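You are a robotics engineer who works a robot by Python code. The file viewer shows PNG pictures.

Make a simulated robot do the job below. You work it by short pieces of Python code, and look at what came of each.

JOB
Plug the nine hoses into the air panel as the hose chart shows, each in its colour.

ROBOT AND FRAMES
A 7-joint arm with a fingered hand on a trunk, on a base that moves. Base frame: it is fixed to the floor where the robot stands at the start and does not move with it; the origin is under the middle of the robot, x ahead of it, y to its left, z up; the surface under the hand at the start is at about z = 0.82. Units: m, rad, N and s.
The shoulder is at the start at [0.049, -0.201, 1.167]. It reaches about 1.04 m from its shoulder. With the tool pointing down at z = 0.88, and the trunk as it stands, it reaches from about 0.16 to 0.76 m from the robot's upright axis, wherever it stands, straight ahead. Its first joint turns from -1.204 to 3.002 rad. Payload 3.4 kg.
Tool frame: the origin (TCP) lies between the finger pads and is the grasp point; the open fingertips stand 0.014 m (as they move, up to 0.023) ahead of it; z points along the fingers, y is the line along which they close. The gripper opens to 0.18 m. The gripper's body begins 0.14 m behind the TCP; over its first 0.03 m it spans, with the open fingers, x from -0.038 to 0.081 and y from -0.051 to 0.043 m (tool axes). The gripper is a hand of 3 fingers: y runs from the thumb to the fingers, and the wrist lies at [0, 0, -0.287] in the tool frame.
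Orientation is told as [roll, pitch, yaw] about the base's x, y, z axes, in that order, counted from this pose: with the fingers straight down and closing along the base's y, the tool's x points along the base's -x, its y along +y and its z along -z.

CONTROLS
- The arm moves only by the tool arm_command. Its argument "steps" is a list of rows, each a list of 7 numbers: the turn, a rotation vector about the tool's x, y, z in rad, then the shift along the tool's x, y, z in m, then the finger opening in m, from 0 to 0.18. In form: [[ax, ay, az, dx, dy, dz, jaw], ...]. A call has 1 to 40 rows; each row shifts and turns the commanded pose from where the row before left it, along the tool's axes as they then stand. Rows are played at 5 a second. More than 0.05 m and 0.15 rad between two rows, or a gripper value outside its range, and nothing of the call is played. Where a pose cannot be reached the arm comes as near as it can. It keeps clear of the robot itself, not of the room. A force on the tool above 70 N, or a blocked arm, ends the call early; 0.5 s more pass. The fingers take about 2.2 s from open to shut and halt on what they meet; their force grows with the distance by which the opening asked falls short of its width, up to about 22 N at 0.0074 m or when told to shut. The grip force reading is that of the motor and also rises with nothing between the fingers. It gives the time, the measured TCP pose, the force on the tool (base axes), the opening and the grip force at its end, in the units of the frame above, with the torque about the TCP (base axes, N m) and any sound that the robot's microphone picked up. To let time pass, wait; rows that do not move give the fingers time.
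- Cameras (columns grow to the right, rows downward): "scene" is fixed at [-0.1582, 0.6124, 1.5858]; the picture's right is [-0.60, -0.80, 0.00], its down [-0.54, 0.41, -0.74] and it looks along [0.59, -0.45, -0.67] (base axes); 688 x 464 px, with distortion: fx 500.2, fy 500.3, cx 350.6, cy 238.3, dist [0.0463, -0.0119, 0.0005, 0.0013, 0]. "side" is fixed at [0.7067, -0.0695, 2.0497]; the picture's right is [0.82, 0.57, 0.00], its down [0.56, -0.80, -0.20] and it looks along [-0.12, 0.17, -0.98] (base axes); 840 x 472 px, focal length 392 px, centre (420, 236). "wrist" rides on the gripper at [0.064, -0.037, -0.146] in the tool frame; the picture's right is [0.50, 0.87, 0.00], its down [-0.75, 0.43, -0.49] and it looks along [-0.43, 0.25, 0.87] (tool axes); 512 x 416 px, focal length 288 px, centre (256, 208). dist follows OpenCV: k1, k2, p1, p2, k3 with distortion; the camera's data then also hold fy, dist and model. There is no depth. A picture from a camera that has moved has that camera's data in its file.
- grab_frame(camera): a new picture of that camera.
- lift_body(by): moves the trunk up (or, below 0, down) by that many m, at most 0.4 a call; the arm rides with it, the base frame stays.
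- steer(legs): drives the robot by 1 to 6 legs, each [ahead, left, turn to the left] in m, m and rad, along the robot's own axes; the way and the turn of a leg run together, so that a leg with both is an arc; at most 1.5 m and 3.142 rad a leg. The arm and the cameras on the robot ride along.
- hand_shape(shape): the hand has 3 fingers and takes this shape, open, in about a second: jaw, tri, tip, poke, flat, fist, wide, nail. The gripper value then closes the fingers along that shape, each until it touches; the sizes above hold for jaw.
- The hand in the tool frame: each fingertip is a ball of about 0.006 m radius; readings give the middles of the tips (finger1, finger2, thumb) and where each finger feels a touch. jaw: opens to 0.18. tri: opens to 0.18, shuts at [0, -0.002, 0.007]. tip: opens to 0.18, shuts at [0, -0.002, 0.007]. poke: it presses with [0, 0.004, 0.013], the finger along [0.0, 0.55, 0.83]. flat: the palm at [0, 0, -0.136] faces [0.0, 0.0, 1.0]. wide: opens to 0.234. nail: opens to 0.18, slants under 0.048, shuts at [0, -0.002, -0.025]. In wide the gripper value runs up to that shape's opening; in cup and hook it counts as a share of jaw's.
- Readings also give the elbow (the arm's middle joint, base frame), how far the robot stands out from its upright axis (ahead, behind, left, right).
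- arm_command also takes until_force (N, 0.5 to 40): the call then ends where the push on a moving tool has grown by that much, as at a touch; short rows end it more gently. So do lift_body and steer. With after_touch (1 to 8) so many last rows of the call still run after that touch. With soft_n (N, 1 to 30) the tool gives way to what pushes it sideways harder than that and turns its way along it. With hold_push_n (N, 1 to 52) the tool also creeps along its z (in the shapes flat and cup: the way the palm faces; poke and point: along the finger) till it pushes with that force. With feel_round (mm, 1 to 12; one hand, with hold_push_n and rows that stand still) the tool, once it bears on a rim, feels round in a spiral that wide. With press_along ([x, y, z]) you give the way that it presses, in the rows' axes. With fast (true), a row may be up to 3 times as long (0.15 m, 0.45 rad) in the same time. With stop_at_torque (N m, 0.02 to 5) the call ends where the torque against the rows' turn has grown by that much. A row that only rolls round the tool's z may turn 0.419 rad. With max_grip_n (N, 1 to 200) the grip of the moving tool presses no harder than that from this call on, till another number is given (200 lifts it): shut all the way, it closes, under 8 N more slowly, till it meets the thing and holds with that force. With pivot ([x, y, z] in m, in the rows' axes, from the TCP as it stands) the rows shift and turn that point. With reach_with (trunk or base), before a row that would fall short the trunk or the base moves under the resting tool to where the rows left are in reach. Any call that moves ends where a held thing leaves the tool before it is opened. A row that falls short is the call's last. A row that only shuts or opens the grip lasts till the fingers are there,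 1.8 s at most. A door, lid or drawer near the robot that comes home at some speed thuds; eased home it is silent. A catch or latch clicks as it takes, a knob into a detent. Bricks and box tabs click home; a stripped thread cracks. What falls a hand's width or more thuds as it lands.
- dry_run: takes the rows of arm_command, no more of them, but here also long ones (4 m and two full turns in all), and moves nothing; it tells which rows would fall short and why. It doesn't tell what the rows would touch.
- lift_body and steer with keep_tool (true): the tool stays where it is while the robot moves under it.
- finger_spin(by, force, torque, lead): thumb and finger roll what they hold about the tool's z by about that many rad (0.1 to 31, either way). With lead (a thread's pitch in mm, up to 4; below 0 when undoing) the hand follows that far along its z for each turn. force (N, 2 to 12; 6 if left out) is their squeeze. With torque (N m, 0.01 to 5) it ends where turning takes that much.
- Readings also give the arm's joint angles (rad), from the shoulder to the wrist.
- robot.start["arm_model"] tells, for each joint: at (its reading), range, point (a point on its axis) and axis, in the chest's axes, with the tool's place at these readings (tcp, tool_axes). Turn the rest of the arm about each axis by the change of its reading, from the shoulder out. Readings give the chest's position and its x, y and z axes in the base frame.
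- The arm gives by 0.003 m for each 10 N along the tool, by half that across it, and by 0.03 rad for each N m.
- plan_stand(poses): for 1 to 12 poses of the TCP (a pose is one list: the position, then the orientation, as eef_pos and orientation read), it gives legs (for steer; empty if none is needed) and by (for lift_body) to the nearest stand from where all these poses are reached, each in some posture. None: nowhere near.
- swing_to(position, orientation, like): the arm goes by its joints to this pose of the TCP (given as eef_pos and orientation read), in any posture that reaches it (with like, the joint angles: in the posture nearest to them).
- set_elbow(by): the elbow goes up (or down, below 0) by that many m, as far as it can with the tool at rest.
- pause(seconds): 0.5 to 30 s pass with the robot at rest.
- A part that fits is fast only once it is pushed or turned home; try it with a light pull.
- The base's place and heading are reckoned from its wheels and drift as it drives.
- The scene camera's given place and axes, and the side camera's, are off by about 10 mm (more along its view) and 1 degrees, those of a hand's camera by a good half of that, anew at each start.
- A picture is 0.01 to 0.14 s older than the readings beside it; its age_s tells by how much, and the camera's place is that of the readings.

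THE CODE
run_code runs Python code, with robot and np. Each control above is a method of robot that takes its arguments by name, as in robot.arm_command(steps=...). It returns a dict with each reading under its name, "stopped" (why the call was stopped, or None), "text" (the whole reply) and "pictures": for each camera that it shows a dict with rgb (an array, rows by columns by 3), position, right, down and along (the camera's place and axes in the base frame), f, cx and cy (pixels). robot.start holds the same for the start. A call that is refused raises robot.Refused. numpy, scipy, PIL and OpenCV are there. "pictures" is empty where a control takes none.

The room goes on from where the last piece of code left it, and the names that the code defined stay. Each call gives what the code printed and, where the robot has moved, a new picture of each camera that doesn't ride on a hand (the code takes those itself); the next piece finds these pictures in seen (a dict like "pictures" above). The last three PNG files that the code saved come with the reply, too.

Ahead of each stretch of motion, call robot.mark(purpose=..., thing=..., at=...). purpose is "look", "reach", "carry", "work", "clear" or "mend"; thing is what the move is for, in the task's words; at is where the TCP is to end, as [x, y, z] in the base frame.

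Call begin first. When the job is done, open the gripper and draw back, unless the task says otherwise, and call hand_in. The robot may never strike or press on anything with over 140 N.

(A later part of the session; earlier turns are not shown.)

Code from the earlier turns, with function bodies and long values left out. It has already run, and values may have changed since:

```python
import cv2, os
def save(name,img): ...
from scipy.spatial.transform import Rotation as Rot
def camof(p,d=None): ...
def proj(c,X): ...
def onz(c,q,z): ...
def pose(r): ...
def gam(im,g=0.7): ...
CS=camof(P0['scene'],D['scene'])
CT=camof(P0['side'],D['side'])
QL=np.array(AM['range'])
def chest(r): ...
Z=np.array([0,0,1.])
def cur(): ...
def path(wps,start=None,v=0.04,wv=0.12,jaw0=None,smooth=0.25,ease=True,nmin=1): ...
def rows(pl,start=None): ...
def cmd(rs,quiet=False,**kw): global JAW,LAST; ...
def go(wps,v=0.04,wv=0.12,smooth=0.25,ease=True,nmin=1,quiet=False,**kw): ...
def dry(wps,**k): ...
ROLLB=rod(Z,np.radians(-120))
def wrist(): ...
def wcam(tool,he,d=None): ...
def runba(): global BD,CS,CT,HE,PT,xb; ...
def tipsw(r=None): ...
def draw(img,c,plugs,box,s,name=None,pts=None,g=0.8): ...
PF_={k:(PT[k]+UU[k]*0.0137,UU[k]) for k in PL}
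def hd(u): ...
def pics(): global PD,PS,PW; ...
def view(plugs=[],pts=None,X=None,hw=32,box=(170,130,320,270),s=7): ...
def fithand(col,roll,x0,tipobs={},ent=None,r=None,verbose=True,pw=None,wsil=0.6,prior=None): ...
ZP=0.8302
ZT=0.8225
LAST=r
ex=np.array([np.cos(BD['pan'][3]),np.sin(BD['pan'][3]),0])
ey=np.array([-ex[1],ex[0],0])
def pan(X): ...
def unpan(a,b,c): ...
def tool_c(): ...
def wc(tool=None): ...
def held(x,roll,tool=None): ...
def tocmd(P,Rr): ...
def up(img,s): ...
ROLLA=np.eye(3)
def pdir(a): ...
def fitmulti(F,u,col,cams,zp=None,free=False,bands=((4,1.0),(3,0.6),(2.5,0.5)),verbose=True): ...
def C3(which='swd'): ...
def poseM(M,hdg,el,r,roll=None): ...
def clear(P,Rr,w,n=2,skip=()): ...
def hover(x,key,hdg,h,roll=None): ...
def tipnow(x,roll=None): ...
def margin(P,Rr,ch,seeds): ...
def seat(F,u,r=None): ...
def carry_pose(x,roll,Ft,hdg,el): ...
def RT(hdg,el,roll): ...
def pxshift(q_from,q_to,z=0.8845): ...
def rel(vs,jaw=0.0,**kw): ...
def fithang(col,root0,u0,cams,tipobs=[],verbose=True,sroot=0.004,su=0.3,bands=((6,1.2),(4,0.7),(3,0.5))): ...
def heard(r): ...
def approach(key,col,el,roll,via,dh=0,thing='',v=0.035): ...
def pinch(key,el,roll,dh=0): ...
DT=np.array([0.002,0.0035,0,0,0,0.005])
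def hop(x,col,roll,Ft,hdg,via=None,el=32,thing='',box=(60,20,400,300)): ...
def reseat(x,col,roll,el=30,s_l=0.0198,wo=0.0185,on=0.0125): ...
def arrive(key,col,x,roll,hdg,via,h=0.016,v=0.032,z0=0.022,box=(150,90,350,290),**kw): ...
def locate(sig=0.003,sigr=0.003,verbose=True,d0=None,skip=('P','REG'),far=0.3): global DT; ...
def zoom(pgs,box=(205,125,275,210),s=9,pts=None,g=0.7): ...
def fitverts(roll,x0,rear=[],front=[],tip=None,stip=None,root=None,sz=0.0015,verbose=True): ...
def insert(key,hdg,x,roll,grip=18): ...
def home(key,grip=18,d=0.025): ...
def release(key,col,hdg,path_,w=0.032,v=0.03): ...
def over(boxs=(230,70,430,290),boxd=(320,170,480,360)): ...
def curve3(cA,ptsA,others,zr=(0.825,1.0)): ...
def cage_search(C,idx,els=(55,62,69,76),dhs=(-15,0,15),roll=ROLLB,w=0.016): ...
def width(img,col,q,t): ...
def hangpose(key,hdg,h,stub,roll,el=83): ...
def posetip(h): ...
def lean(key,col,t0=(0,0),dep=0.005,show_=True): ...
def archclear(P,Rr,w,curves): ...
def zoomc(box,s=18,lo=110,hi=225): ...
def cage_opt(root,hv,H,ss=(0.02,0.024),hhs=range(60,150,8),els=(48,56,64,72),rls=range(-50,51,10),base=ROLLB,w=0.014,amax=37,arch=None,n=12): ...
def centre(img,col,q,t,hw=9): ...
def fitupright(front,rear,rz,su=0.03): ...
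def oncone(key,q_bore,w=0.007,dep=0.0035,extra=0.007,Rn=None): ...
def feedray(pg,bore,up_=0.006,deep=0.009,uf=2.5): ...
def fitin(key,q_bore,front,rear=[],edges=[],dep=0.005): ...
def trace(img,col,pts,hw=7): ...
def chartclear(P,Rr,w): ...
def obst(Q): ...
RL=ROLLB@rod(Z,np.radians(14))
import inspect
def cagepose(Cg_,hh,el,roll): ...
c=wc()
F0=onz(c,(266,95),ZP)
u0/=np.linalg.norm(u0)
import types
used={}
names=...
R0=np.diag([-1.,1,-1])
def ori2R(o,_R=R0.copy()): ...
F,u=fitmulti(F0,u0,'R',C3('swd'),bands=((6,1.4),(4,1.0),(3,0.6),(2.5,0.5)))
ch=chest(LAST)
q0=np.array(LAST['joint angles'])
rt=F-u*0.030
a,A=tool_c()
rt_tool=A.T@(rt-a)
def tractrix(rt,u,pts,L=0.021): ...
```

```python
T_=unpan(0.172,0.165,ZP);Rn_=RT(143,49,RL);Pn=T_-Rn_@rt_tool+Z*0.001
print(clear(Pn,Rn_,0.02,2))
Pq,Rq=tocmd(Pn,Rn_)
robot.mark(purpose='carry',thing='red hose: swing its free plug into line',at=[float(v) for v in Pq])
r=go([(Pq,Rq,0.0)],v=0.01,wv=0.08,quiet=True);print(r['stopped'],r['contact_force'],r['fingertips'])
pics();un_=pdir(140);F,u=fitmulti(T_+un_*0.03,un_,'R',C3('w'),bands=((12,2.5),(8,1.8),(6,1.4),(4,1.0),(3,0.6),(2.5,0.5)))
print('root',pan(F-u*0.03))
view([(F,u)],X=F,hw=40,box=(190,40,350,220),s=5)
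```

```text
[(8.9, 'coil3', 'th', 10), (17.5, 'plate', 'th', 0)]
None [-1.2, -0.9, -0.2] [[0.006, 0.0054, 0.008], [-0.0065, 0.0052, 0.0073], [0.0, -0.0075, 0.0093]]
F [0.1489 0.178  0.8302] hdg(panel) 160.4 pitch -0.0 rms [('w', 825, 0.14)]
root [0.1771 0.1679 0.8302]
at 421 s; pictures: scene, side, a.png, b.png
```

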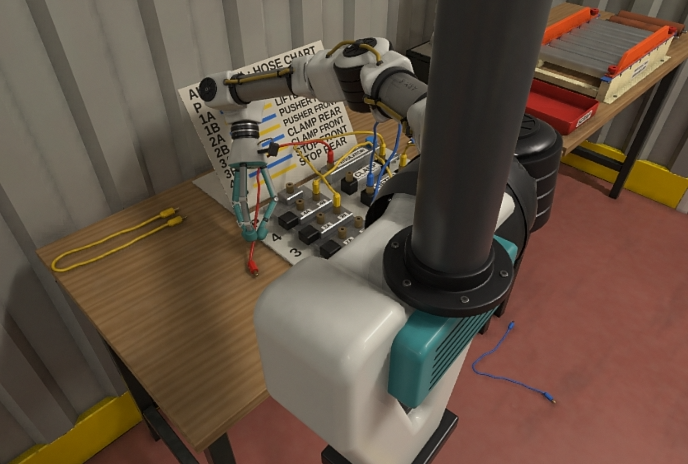

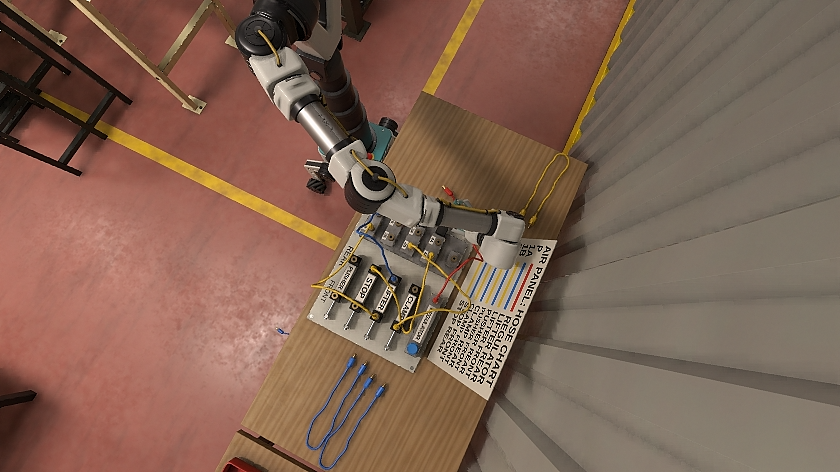

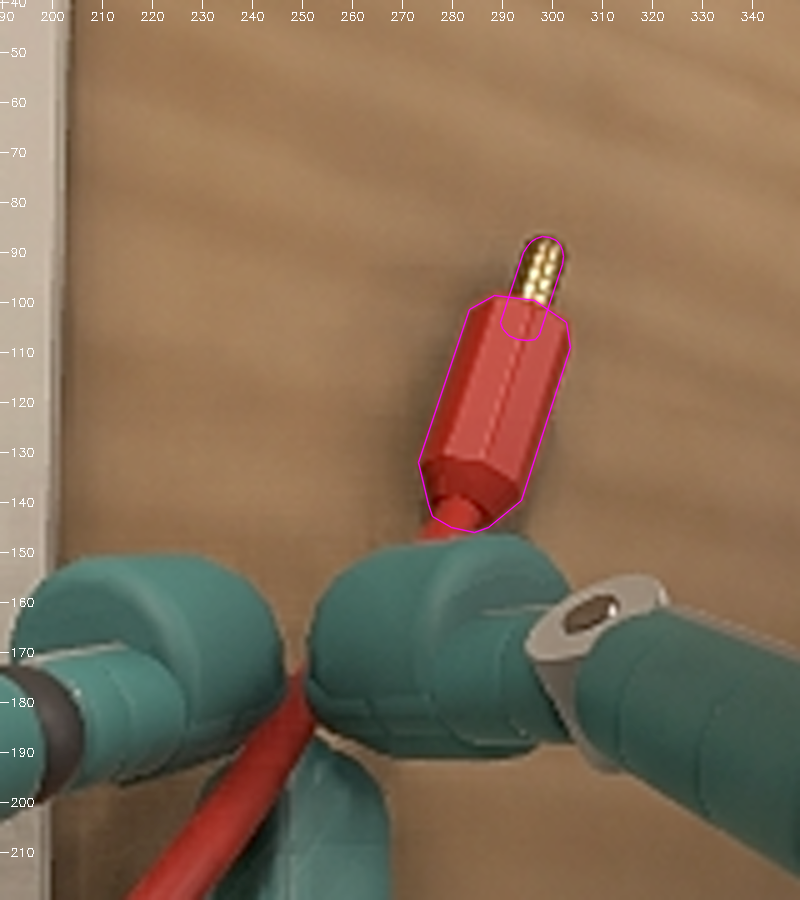

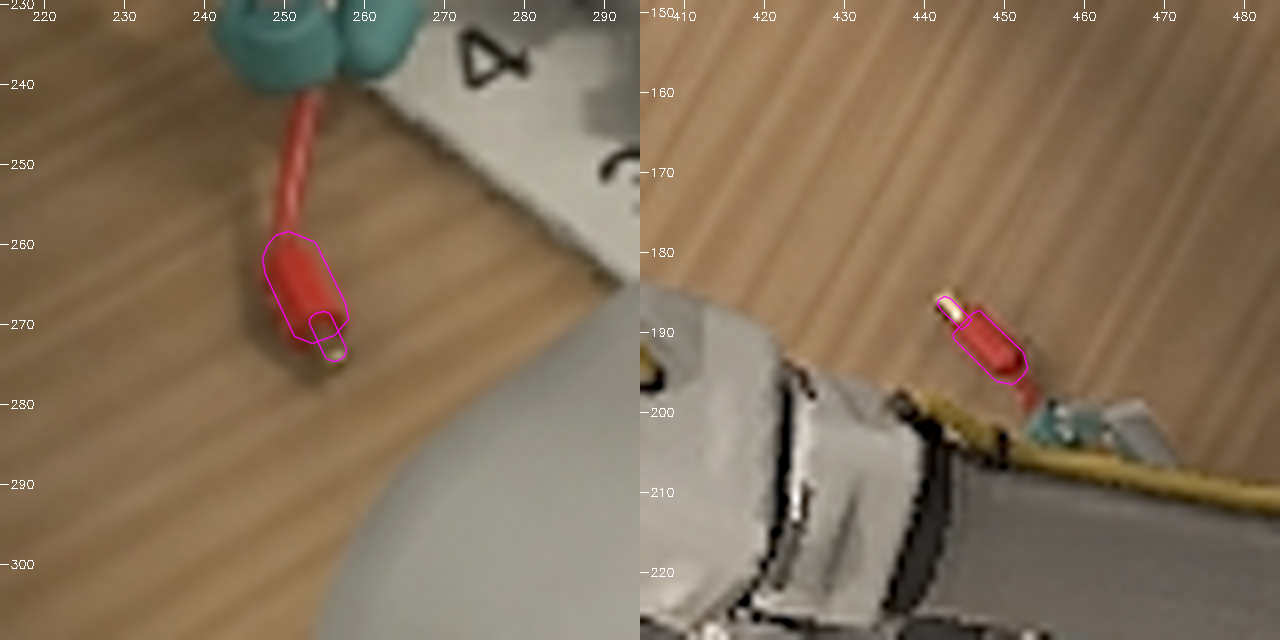

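```python
P1,R1=tocmd(*poseM(F-u*0.040+Z*0.018-ey*0.003,150,44,0.02,ROLLB))
print(clear(P1+DT[:3],R1,0.028,3))
robot.mark(purpose='reach',thing='red hose, free plug',at=[float(v) for v in tocmd(*poseM(F-u*0.019,155,42,0.02,ROLLB))[0]])
a0,A0=cur()
r=cmd(rows([(a0,A0,0.022)]+path([(P1,R1,0.028)],v=0.012,jaw0=0.022)),quiet=True);print(r['stopped'],r['contact_force'],r['gripper_width'])
pics();F,u=fitmulti(F,u,'R',C3('w'),bands=((12,2.5),(8,1.8),(6,1.4),(4,1.0),(3,0.6),(2.5,0.5)))
print('root',pan(F-u*0.03))
view([(F,u)],X=F,hw=50,box=(130,60,370,330),s=4)
```

```text
[(19.7, 'table', 'th', 0), (22.0, 'chart', 'body', 2), (23.1, 'coil3', 'th', 15)]
None [0.1, 0.1, -0.4] 0.0277
F [0.1563 0.1746 0.8302] hdg(panel) 137.2 pitch 0.0 rms [('w', 636, 0.11)]
root [0.1783 0.1542 0.8302]
at 424 s; pictures: scene, side, a.png, b.png
```

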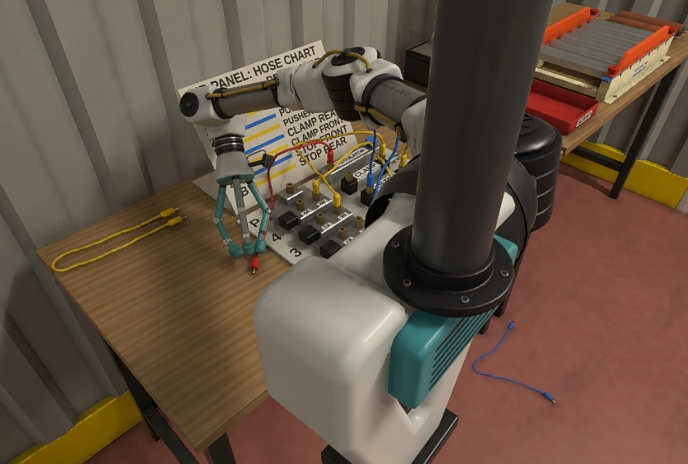

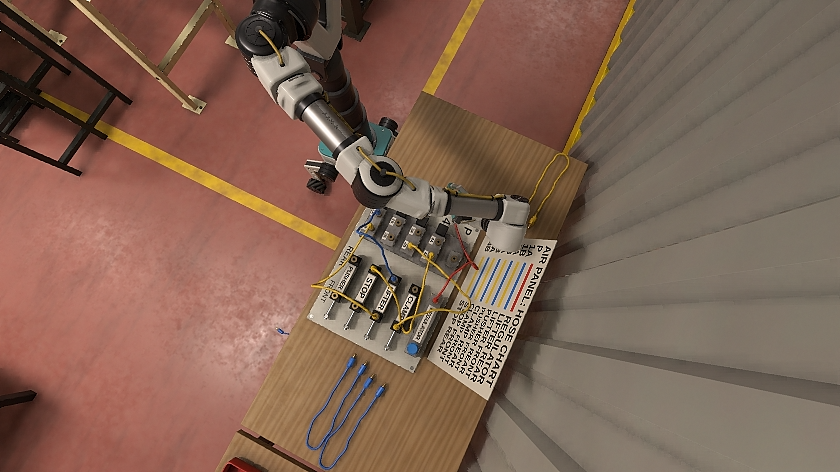

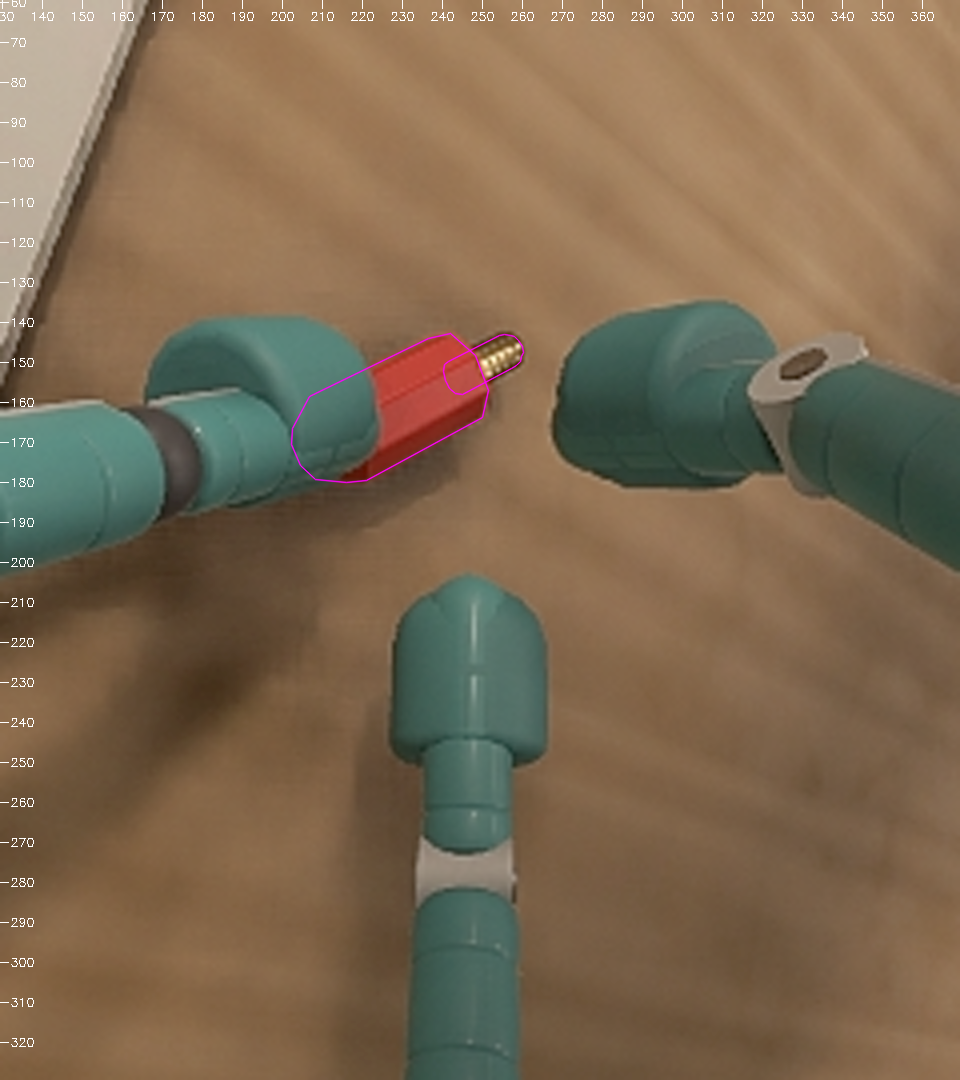

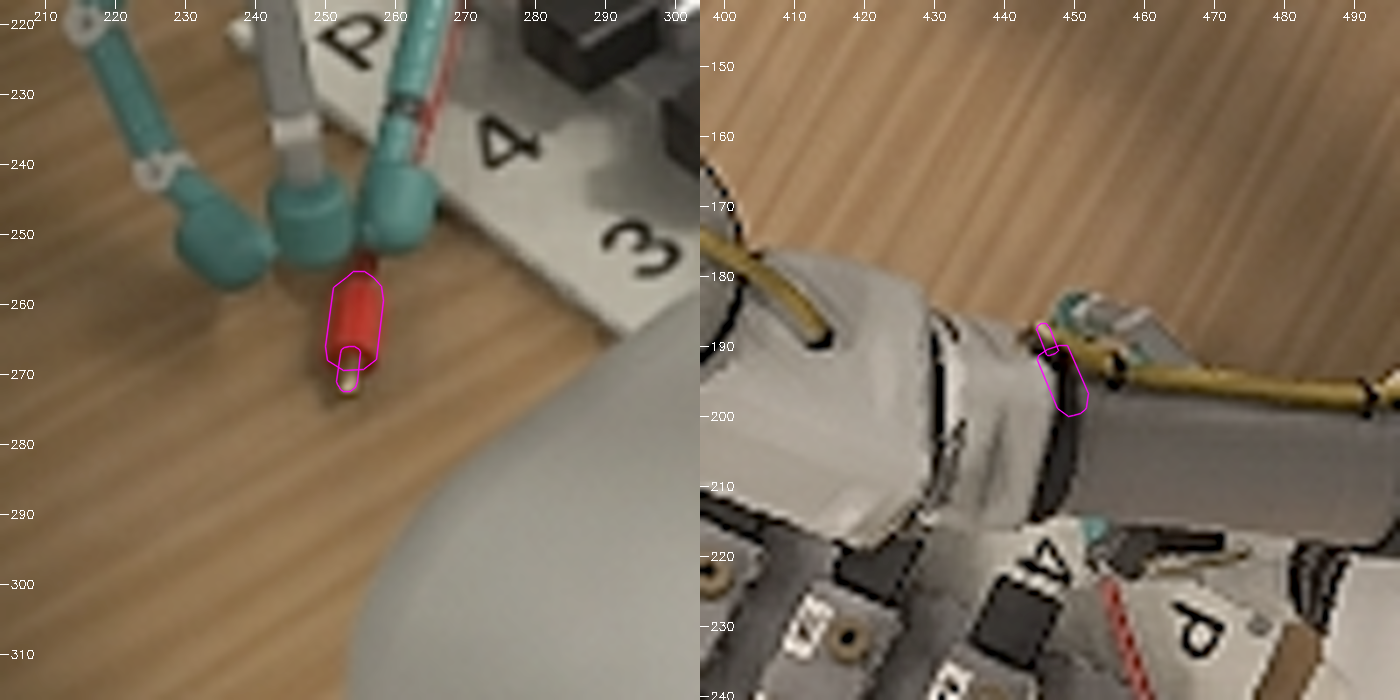

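```python
over(boxs=(210,120,360,290),boxd=(410,170,500,320))
save('b.png',cv2.resize(gam(PW['rgb'],0.8),None,fx=2,fy=2,interpolation=cv2.INTER_CUBIC))
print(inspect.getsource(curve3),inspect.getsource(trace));print(pan(tipsw()+DT[:3]).round(4))
```

```text
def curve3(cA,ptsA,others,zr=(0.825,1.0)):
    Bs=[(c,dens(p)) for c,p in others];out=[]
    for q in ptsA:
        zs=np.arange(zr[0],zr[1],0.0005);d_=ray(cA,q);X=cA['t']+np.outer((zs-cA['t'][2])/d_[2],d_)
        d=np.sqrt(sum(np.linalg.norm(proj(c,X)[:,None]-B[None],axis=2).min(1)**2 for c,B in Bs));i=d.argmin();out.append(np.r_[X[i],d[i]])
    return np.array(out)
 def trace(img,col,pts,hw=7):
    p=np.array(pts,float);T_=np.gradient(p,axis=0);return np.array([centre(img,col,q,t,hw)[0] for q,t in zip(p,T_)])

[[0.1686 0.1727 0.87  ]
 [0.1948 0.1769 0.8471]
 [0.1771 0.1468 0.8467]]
at 424 s; pictures: a.png, b.png
```

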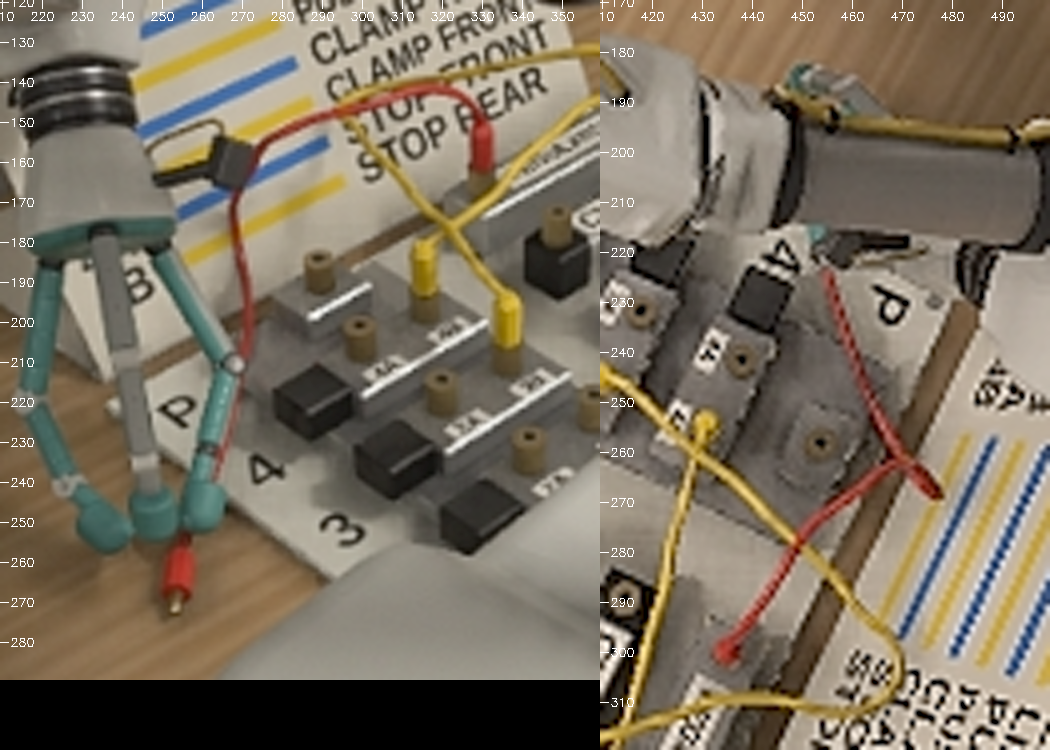

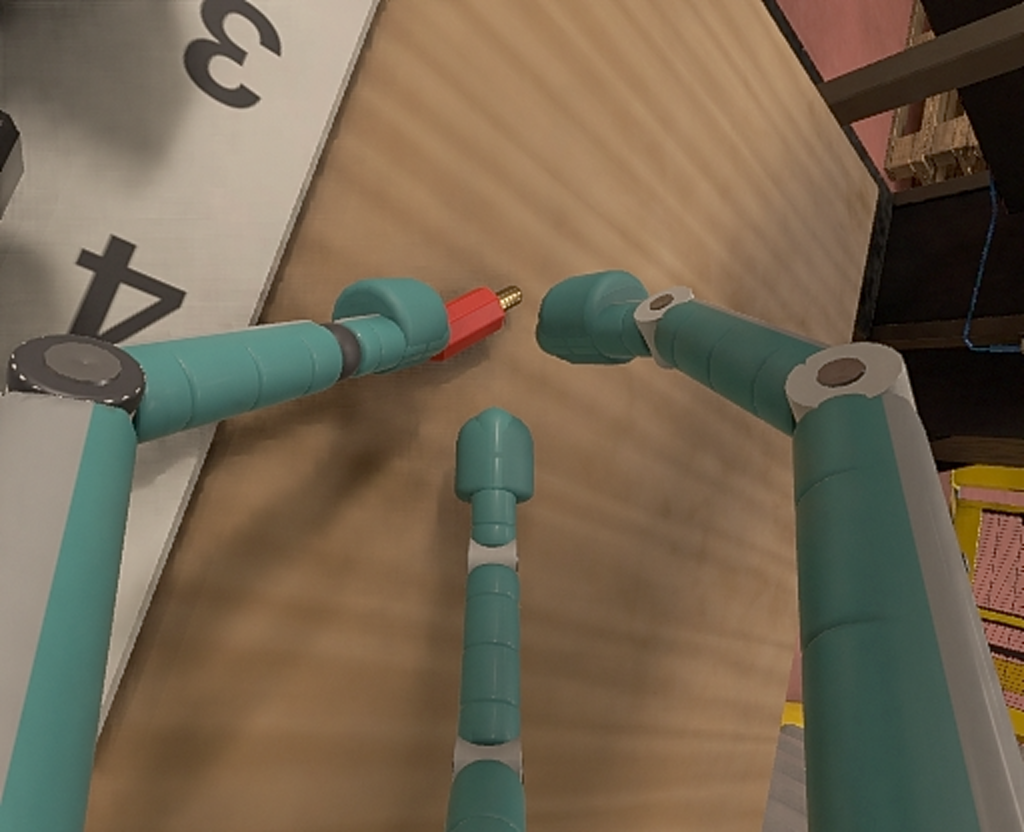

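```python
sc=trace(PS['rgb'],'R',[(256,253),(264,236),(267.5,224),(271,205),(270.5,190),(268.5,175),(270,163),(277,153)],hw=3)
sd=trace(PD['rgb'],'R',[(455,224),(457,233),(460,242),(464,252),(470,262),(477,268)],hw=3)
Hh=curve3(CT,sd,[(CS,sc)]);print(np.c_[pan(Hh[:,:3]),Hh[:,3]].round(3))
rt=F-u*0.03;H=np.vstack([rt,Hh[:,:3]]);v_=H[1]-H[0];print('hose hdg',hd(-v_)-hd(ex),'elev',np.degrees(np.arcsin(v_[2]/np.linalg.norm(v_))))
print('now',archclear(*tool_c(),0.028,{'r':H}))
for dh in (-12,-6,0,6):
    hh=hd(u)-hd(ex)+dh
    Pp,Rp=poseM(np.r_[(F-u*0.0195)[:2],ZT+0.0028],hh,42,0.0158,ROLLB)
    print(dh,clear(Pp,Rp,0.021,2,skip=('table',)),archclear(Pp,Rp,0.021,{'r':H}))
```

```text
[[ 0.226  0.086  0.825    nan]
 [ 0.247  0.065  0.825    nan]
 [ 0.269  0.043  0.825    nan]
 [ 0.292  0.019  0.825    nan]
 [ 0.321 -0.005  0.825    nan]
 [ 0.349 -0.013  0.825    nan]]
hose hdg 125.19999999999999 elev -3.581672443033714
now (0.01, 'r', 48)
-12 [(0.2, 'coil3', 'th', 17), (1.5, 'plate', 'th', 8)] (0.007, 'r', 25)
-6 [(1.2, 'plate', 'th', 8), (1.3, 'coil3', 'th', 17)] (0.008, 'r', 25)
0 [(1.1, 'plate', 'th', 8), (3.4, 'coil3', 'th', 17)] (0.009, 'r', 48)
6 [(1.1, 'plate', 'th', 8), (6.5, 'coil3', 'th', 17)] (0.008, 'r', 49)
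at 424 s; pictures: none, as the robot has not moved
```

```python
print(sc,sd)
draw(PS['rgb'],CS,[],(240,140,300,275),8,'a.png',None,g=0.7)
draw(PD['rgb'],CT,[],(440,205,490,280),12,'b.png',None,g=0.7)
```

```text
[[256.3138 253.1477]
 [     nan      nan]
 [     nan      nan]
 [271.1555 205.0137]
 [270.7352 189.9804]
 [268.0647 175.0081]
 [     nan      nan]
 [278.2431 153.8702]] [[454.6802 224.0711]
 [457.9046 232.7487]
 [461.0213 241.6237]
 [464.5687 251.7156]
 [469.6572 262.2785]
 [476.6606 268.396 ]]
at 424 s; pictures: a.png, b.png
```

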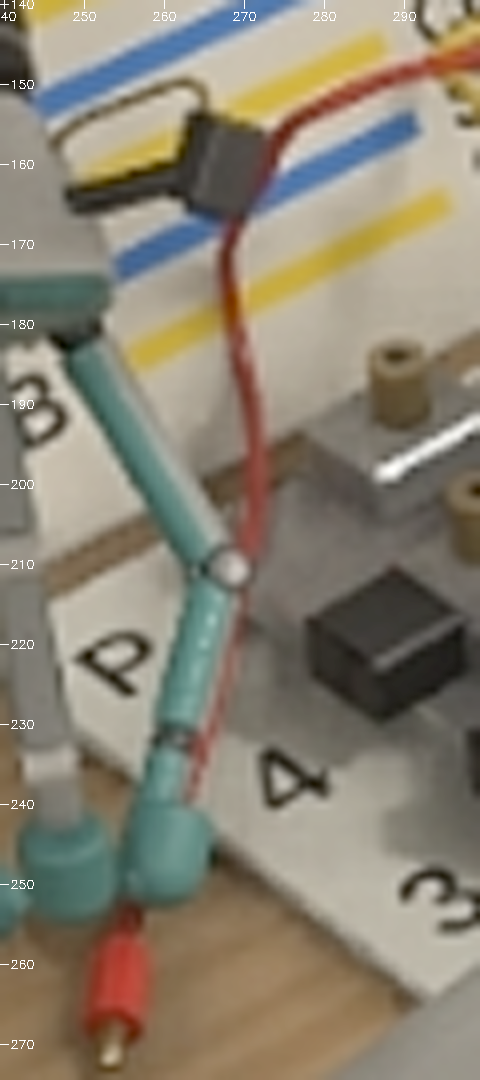

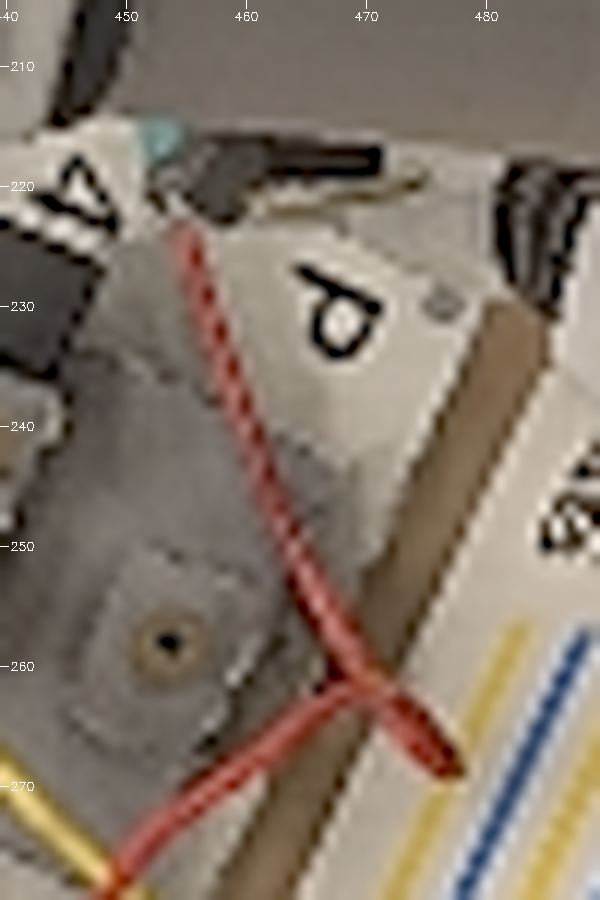

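```python
sc=np.array([(256,253.1),(263.6,238),(267,227),(269.3,216),(271.2,205),(270.7,190),(268.1,175),(269.5,166),(274,156.5),(278.2,153.9)])
Hh=curve3(CT,sd,[(CS,sc)]);print(np.c_[pan(Hh[:,:3]),Hh[:,3]].round(3))
rt=F-u*0.03;H=np.vstack([rt,Hh[:,:3]]);v_=H[1]-H[0];print('hose hdg',hd(-v_)-hd(ex),'elev',np.degrees(np.arcsin(v_[2]/np.linalg.norm(v_))))
print('now',archclear(*tool_c(),0.028,{'r':H}))
for el in (42,46,50):
  for dh in (-12,-6,0,6):
    hh=hd(u)-hd(ex)+dh
    Pp,Rp=poseM(np.r_[(F-u*0.0195)[:2],ZT+0.0028],hh,el,0.0158,ROLLB)
    print(el,dh,clear(Pp,Rp,0.021,2,skip=('table',)),archclear(Pp,Rp,0.021,{'r':H}))
```

```text
[[ 0.228  0.059  0.932  0.014]
 [ 0.247  0.064  0.831  0.019]
 [ 0.269  0.042  0.829  0.029]
 [ 0.288 -0.01   0.963  0.04 ]
 [ 0.314 -0.027  0.942  0.084]
 [ 0.343 -0.026  0.9    0.011]]
hose hdg 117.69999999999999 elev 43.301327761203076
now (-0.003, 'r', 53)
42 -12 [(0.2, 'coil3', 'th', 17), (1.5, 'plate', 'th', 8)] (-0.032, 'r', 72)
42 -6 [(1.2, 'plate', 'th', 8), (1.3, 'coil3', 'th', 17)] (-0.022, 'r', 72)
42 0 [(1.1, 'plate', 'th', 8), (3.4, 'coil3', 'th', 17)] (-0.011, 'r', 72)
42 6 [(1.1, 'plate', 'th', 8), (6.5, 'coil3', 'th', 17)] (-0.005, 'r', 69)
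46 -12 [(3.9, 'plate', 'th', 8), (5.8, 'coil3', 'th', 17)] (-0.025, 'r', 72)
46 -6 [(3.5, 'plate', 'th', 8), (5.9, 'coil3', 'th', 16)] (-0.018, 'r', 72)
46 0 [(3.4, 'plate', 'th', 8), (7.3, 'coil3', 'th', 16)] (-0.008, 'r', 72)
46 6 [(3.4, 'plate', 'th', 8), (9.6, 'coil3', 'th', 16)] (-0.002, 'r', 70)
50 -12 [(6.2, 'plate', 'th', 8), (11.7, 'coil3', 'th', 16)] (-0.016, 'r', 72)
50 -6 [(5.9, 'plate', 'th', 8), (9.4, 'coil3', 'th', 16)] (-0.011, 'r', 72)
50 0 [(5.7, 'plate', 'th', 8), (10.5, 'coil3', 'th', 16)] (-0.006, 'r', 70)
50 6 [(5.7, 'plate', 'th', 8), (12.4, 'coil3', 'th', 16)] (-0.009, 'r', 69)
at 424 s; pictures: none, as the robot has not moved
```

```python
wp=np.array([(205,174),(175,178),(120,189),(70,197),(35,215),(20,280),(10,350)])
Hh=curve3(CS,sc[1:7],[(wc(),wp)],zr=(0.828,0.93));print(np.c_[pan(Hh[:,:3]),Hh[:,3]].round(3))
H2=curve3(CT,sd[:4],[(wc(),wp)],zr=(0.828,0.93));print(np.c_[pan(H2[:,:3]),H2[:,3]].round(3))
print(proj(CT,Hh[:,:3]).round(1))
for z_ in (0.835,0.85,0.865,0.88):
    X=onz(CT,sd[0],z_);print(z_,pan(X).round(3),proj(CS,X).round(1),proj(wc(),X).round(0))
```

```text
[[   0.209    0.106    0.835    0.197]
 [   0.227    0.081    0.841    5.233]
 [   0.221    0.076    0.874   29.083]
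 [   0.216    0.071    0.905   68.052]
 [   0.231    0.057    0.93   277.634]
 [   0.401   -0.06     0.828 8448.519]]
[[  0.226   0.085   0.829   0.087]
 [  0.247   0.064   0.828  68.935]
 [  0.269   0.042   0.828 179.026]
 [  0.292   0.018   0.828 371.809]]
[[452.7 215.7]
 [454.7 224.3]
 [453.1 222.6]
 [451.8 220.9]
 [455.2 225.2]
 [486.  289.2]]
0.835 [0.226 0.084 0.835] [266.6 229.7] [ 40. 210.]
0.85 [0.227 0.08  0.85 ] [267.2 223.8] [ 29. 209.]
0.865 [0.227 0.076 0.865] [267.8 217.9] [ 15. 208.]
0.88 [0.227 0.072 0.88 ] [268.5 211.8] [ -5. 206.]
at 424 s; pictures: none, as the robot has not moved
```

```python
hh=hd(u)-hd(ex)-1
Pa,Ra=tocmd(*poseM(F-u*0.022+Z*0.016,hh,45,0.021,ROLLB));P1,R1=tocmd(*poseM(F-u*0.019+Z*0.006,hh,45,0.021,ROLLB))
print([clear(p_+DT[:3],R_,0.03,1)[0] for p_,R_ in ((Pa,Ra),(P1,R1))])
r=go([(Pa,Ra,0.029),(P1,R1,0.029)],v=0.012,quiet=True);print(r['contact_force'],(1000*(cur()[0]-P1)).round(1))
pics();Fo=F;F,u=fitmulti(F,u,'R',C3('w'),bands=((6,1.4),(4,1.0),(3,0.6),(2.5,0.5)));print('moved',(1000*(F-Fo)).round(1))
PF_['Rh']=(F,u);view([(F,u)],X=F,hw=30,box=(170,110,330,250),s=5)
```

```text
[(16.4, 'coil3', 'th', 15), (7.7, 'table', 'th', 0)]
[0.3, -0.5, 0.0] [0.7 0.3 1.3]
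F [0.1565 0.1748 0.8302] hdg(panel) 136.3 pitch 0.0 rms [('w', 802, 0.16)]
moved [0.2 0.2 0. ]
at 425 s; pictures: scene, side, a.png, b.png
```

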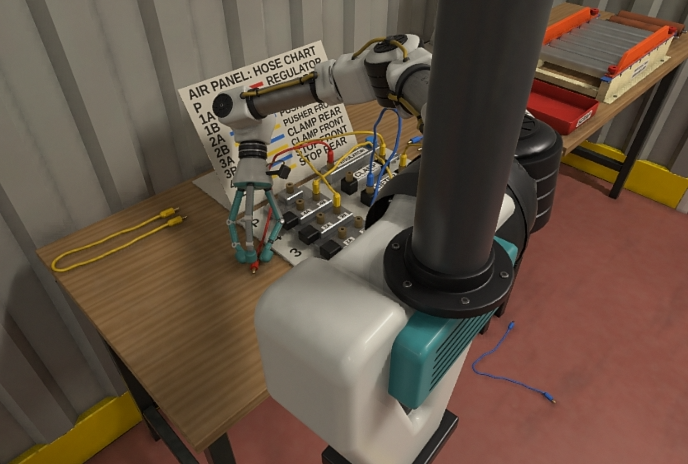

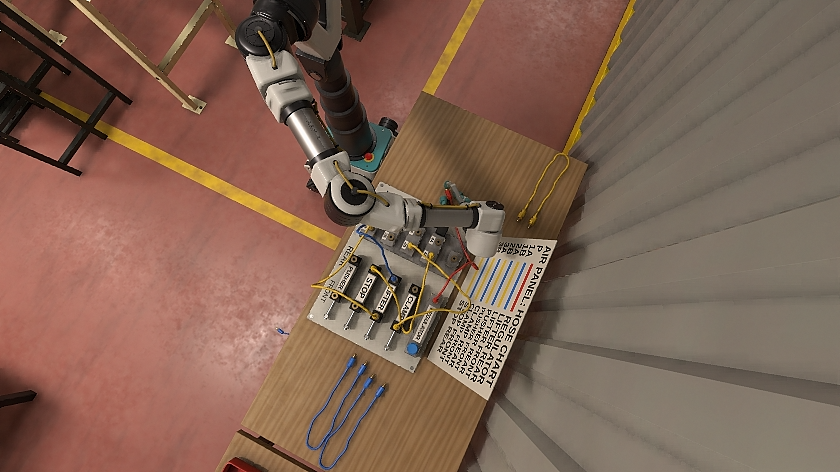

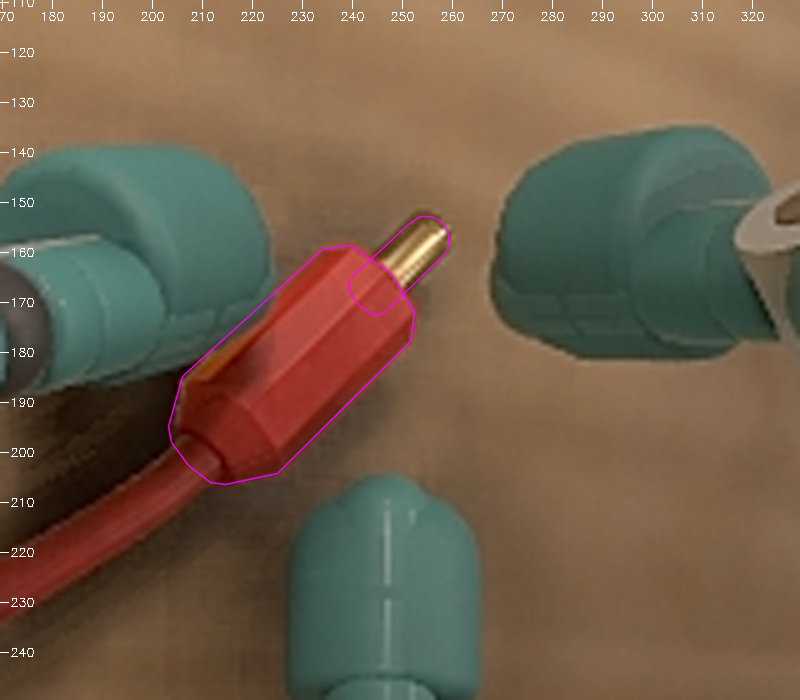

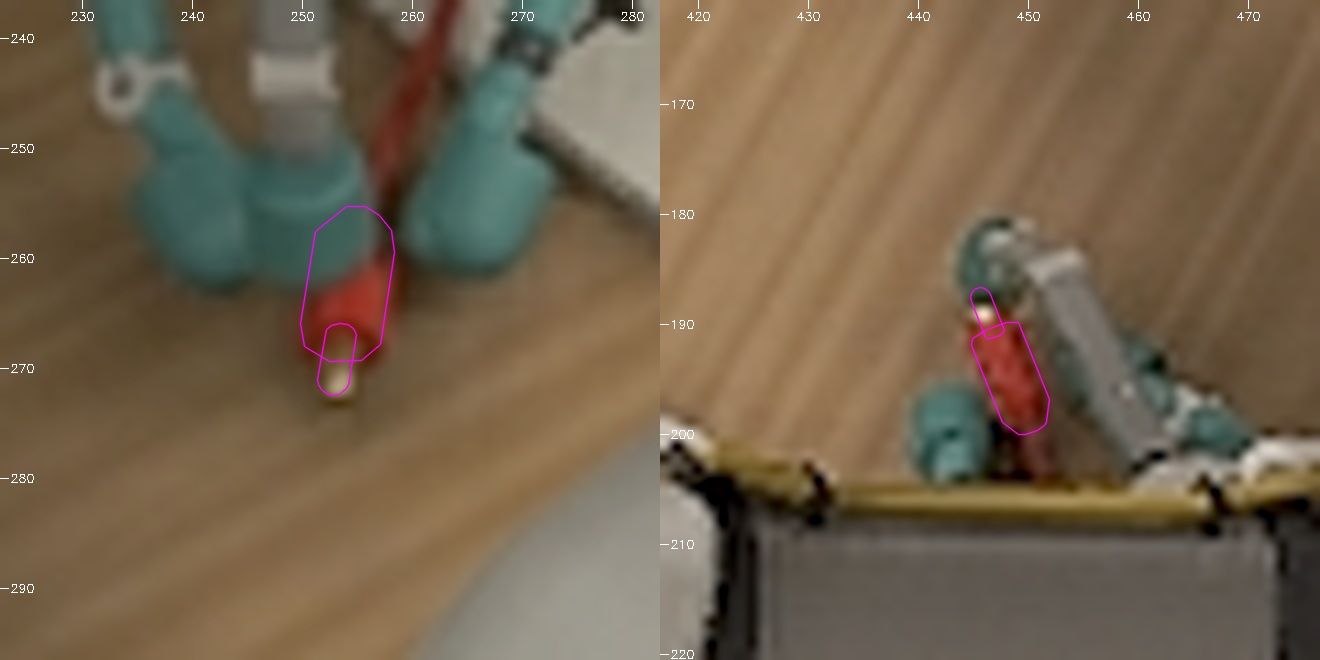

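```python
xh=pinch('Rh',44,ROLLB)
a0,A0=cur();uu=PF_['Rh'][1]
Ph,Rhv=tocmd(*hover(xh,'P',125,0.016,ROLLB))
robot.mark(purpose='carry',thing='red hose plug to socket P',at=[float(v) for v in Ph])
r=go([(a0+Z*0.03+uu*0.002,A0,0.012)],v=0.015,quiet=True);print(r['gripper_width'],r['grasp_force'],r['contact_force'],r['fingertips'],[l for l in r['text'].split('\n') if 'touch' in l])
pics();xh=fithand('R',ROLLB,xh);Fh,uh_,_,_=held(xh,ROLLB);seat(Fh-DT[:3],uh_)
view([held(xh,ROLLB)],hw=30,box=(170,110,330,250),s=5)
```

```text
down F [-0.4, 0.2, 5.4]
  s [ 2.7 18.4 18.7] d [-14.3   3.    1.6] lat [ -1.3  13.9 -13.2]
pinch 0.0163 4.0 [0.4, -1.6, 3.9] ['touch: [[0.0076, 0.0053, 0.012], [-0.0094, 0.0041, 0.0069], [-0.0025, -0.0104, 0.0089]]']
  s [ 8.3 17.9 19.7] d [-9.1  3.2  2.3] lat [ -0.5  12.  -11.9]
0.0157 2.8 [-0.1, -0.1, 0.3] [[0.0082, 0.0047, 0.0055], [-0.0115, 0.0071, 0.0062], [0.0003, -0.0136, 0.0069]] ['touch: [-, [-0.0103, 0.0029, 0.0074], [-0.0021, -0.0102, 0.0075]]']
x mm [ 1.  -6.  20.5] al,yaw,spin [34.9  1.8 19. ] tip [  1.4 -14.6  32.8] sil 0.19 346 tipres [] [] d [11.5 11.7 12.6] stations [10.4 18.5 18.7]
  s [10.4 18.6 18.7] d [-11.4   1.9   2.5] lat [ -0.7  11.5 -12.3]
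at 429 s; pictures: scene, side, a.png, b.png
```

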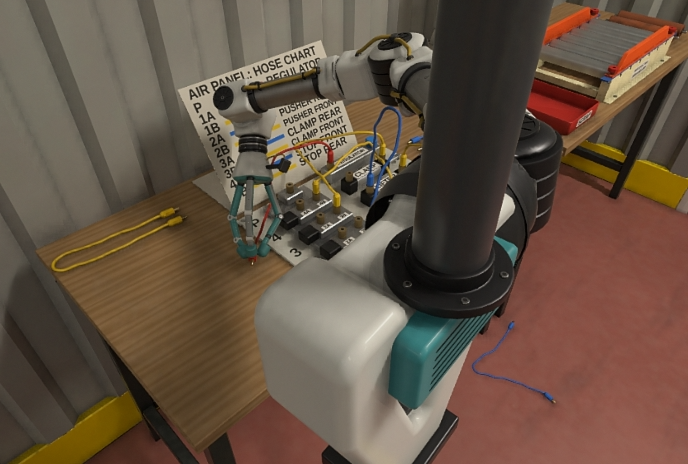

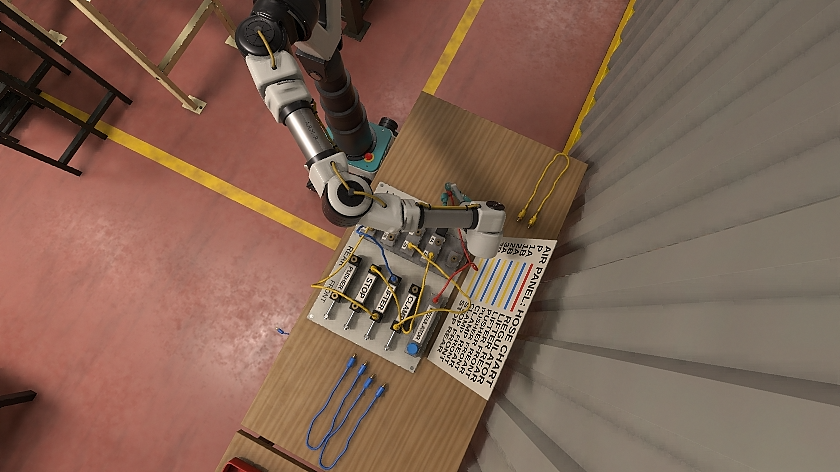

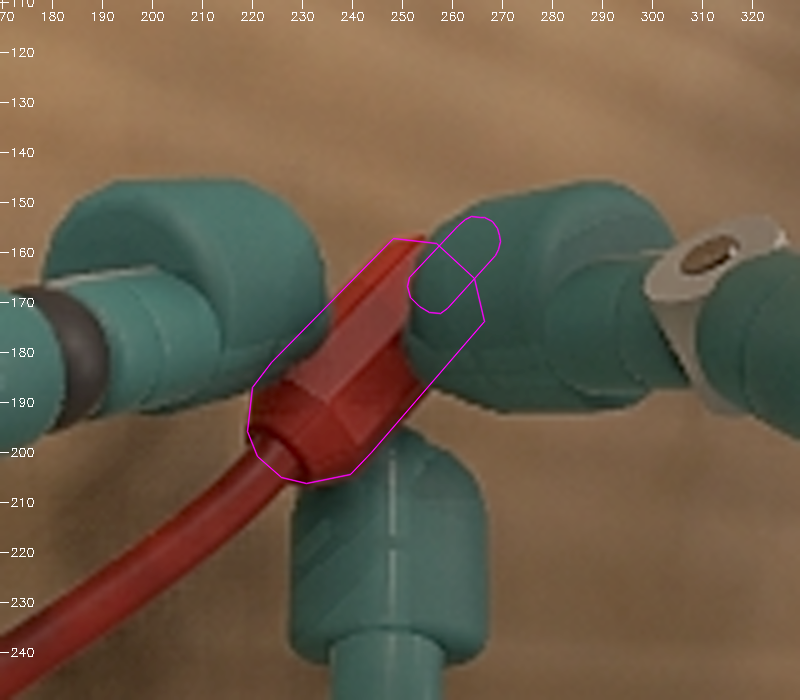

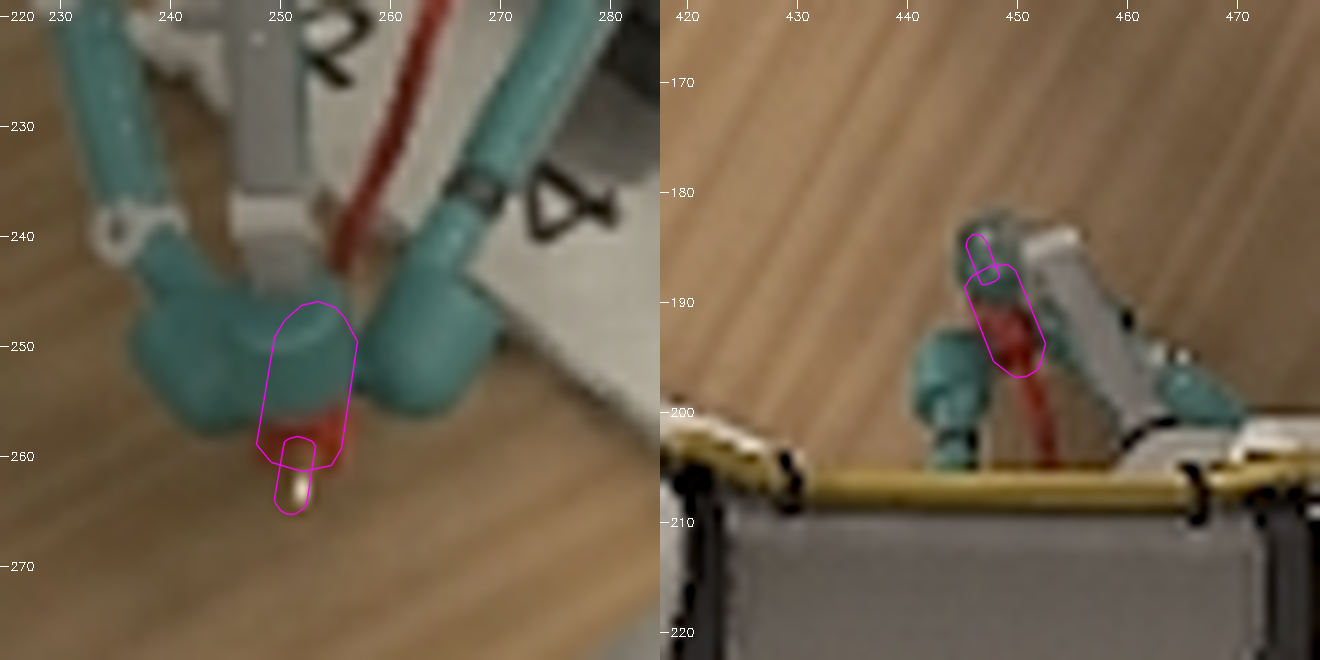

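```python
Ph,Rhv=tocmd(*hover(xh,'P',110,0.018,ROLLB));J=0.012
w=[(*carry_pose(xh,ROLLB,unpan(0.18,0.14,0.915),131,64),J),(*carry_pose(xh,ROLLB,unpan(0.225,0.065,0.96),120,95),J),(Ph+Z*0.035+ey*0.008,Rhv,J),(Ph,Rhv,J)]
r=dry(w,v=0.025,wv=0.09);assert 'every row' in r['text']
print(min(clear(p_,R_,0.018,1)[0] for p_,R_,j in path(w,v=0.025,wv=0.09)))
r=go(w,v=0.025,wv=0.09,quiet=True);print(r['stopped'],r['gripper_width'],r['grasp_force'],r['contact_force'],r['fingertips'],[l for l in r['text'].split('\n') if 'touch' in l or 'heard' in l])
pics();locate(sig=0.004,sigr=0.005)
xh=fithand('R',ROLLB,xh);print('tip off',(1000*(pan(tipnow(xh,ROLLB))-pan(PT['P']))).round(1))
view([held(xh,ROLLB)],pts=[PT['P']],hw=30,box=(150,90,350,290),s=4)
```

```text
20 every row is in reach
fingertips at the last pose, as now bent (base frame): [[0.685, 0.145, 0.928], [0.702, 0.138, 0.936], [0.681, 0.127, 0.937]]
(28.1, 'coil3', 'th', 14)
None 0.016 3.2 [0.1, -0.5, -0.4] [[0.0097, 0.0051, 0.0064], [-0.0109, 0.0065, 0.0072], [0.0003, -0.0136, 0.0069]] ['touch: [[0.0047, 0.0032, 0.0103], [-0.0091, 0.0031, 0.0067], [-0.0011, -0.01, 0.007]]']
DT [ 2.6  3.4 -0.2  0.2 -0.   8.5] {'4A': 0.0, 'CR': 0.1}
x mm [ 0.9 -5.7 20. ] al,yaw,spin [32.5  3.9 18.3] tip [  2.  -13.8  32.7] sil 0.22 341 tipres [] [] d [11.8 11.7 12.1] stations [ 8.8 16.5 18.5]
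tip off [ 0.7 -1.7 20.1]
at 434 s; pictures: scene, side, a.png, b.png
```

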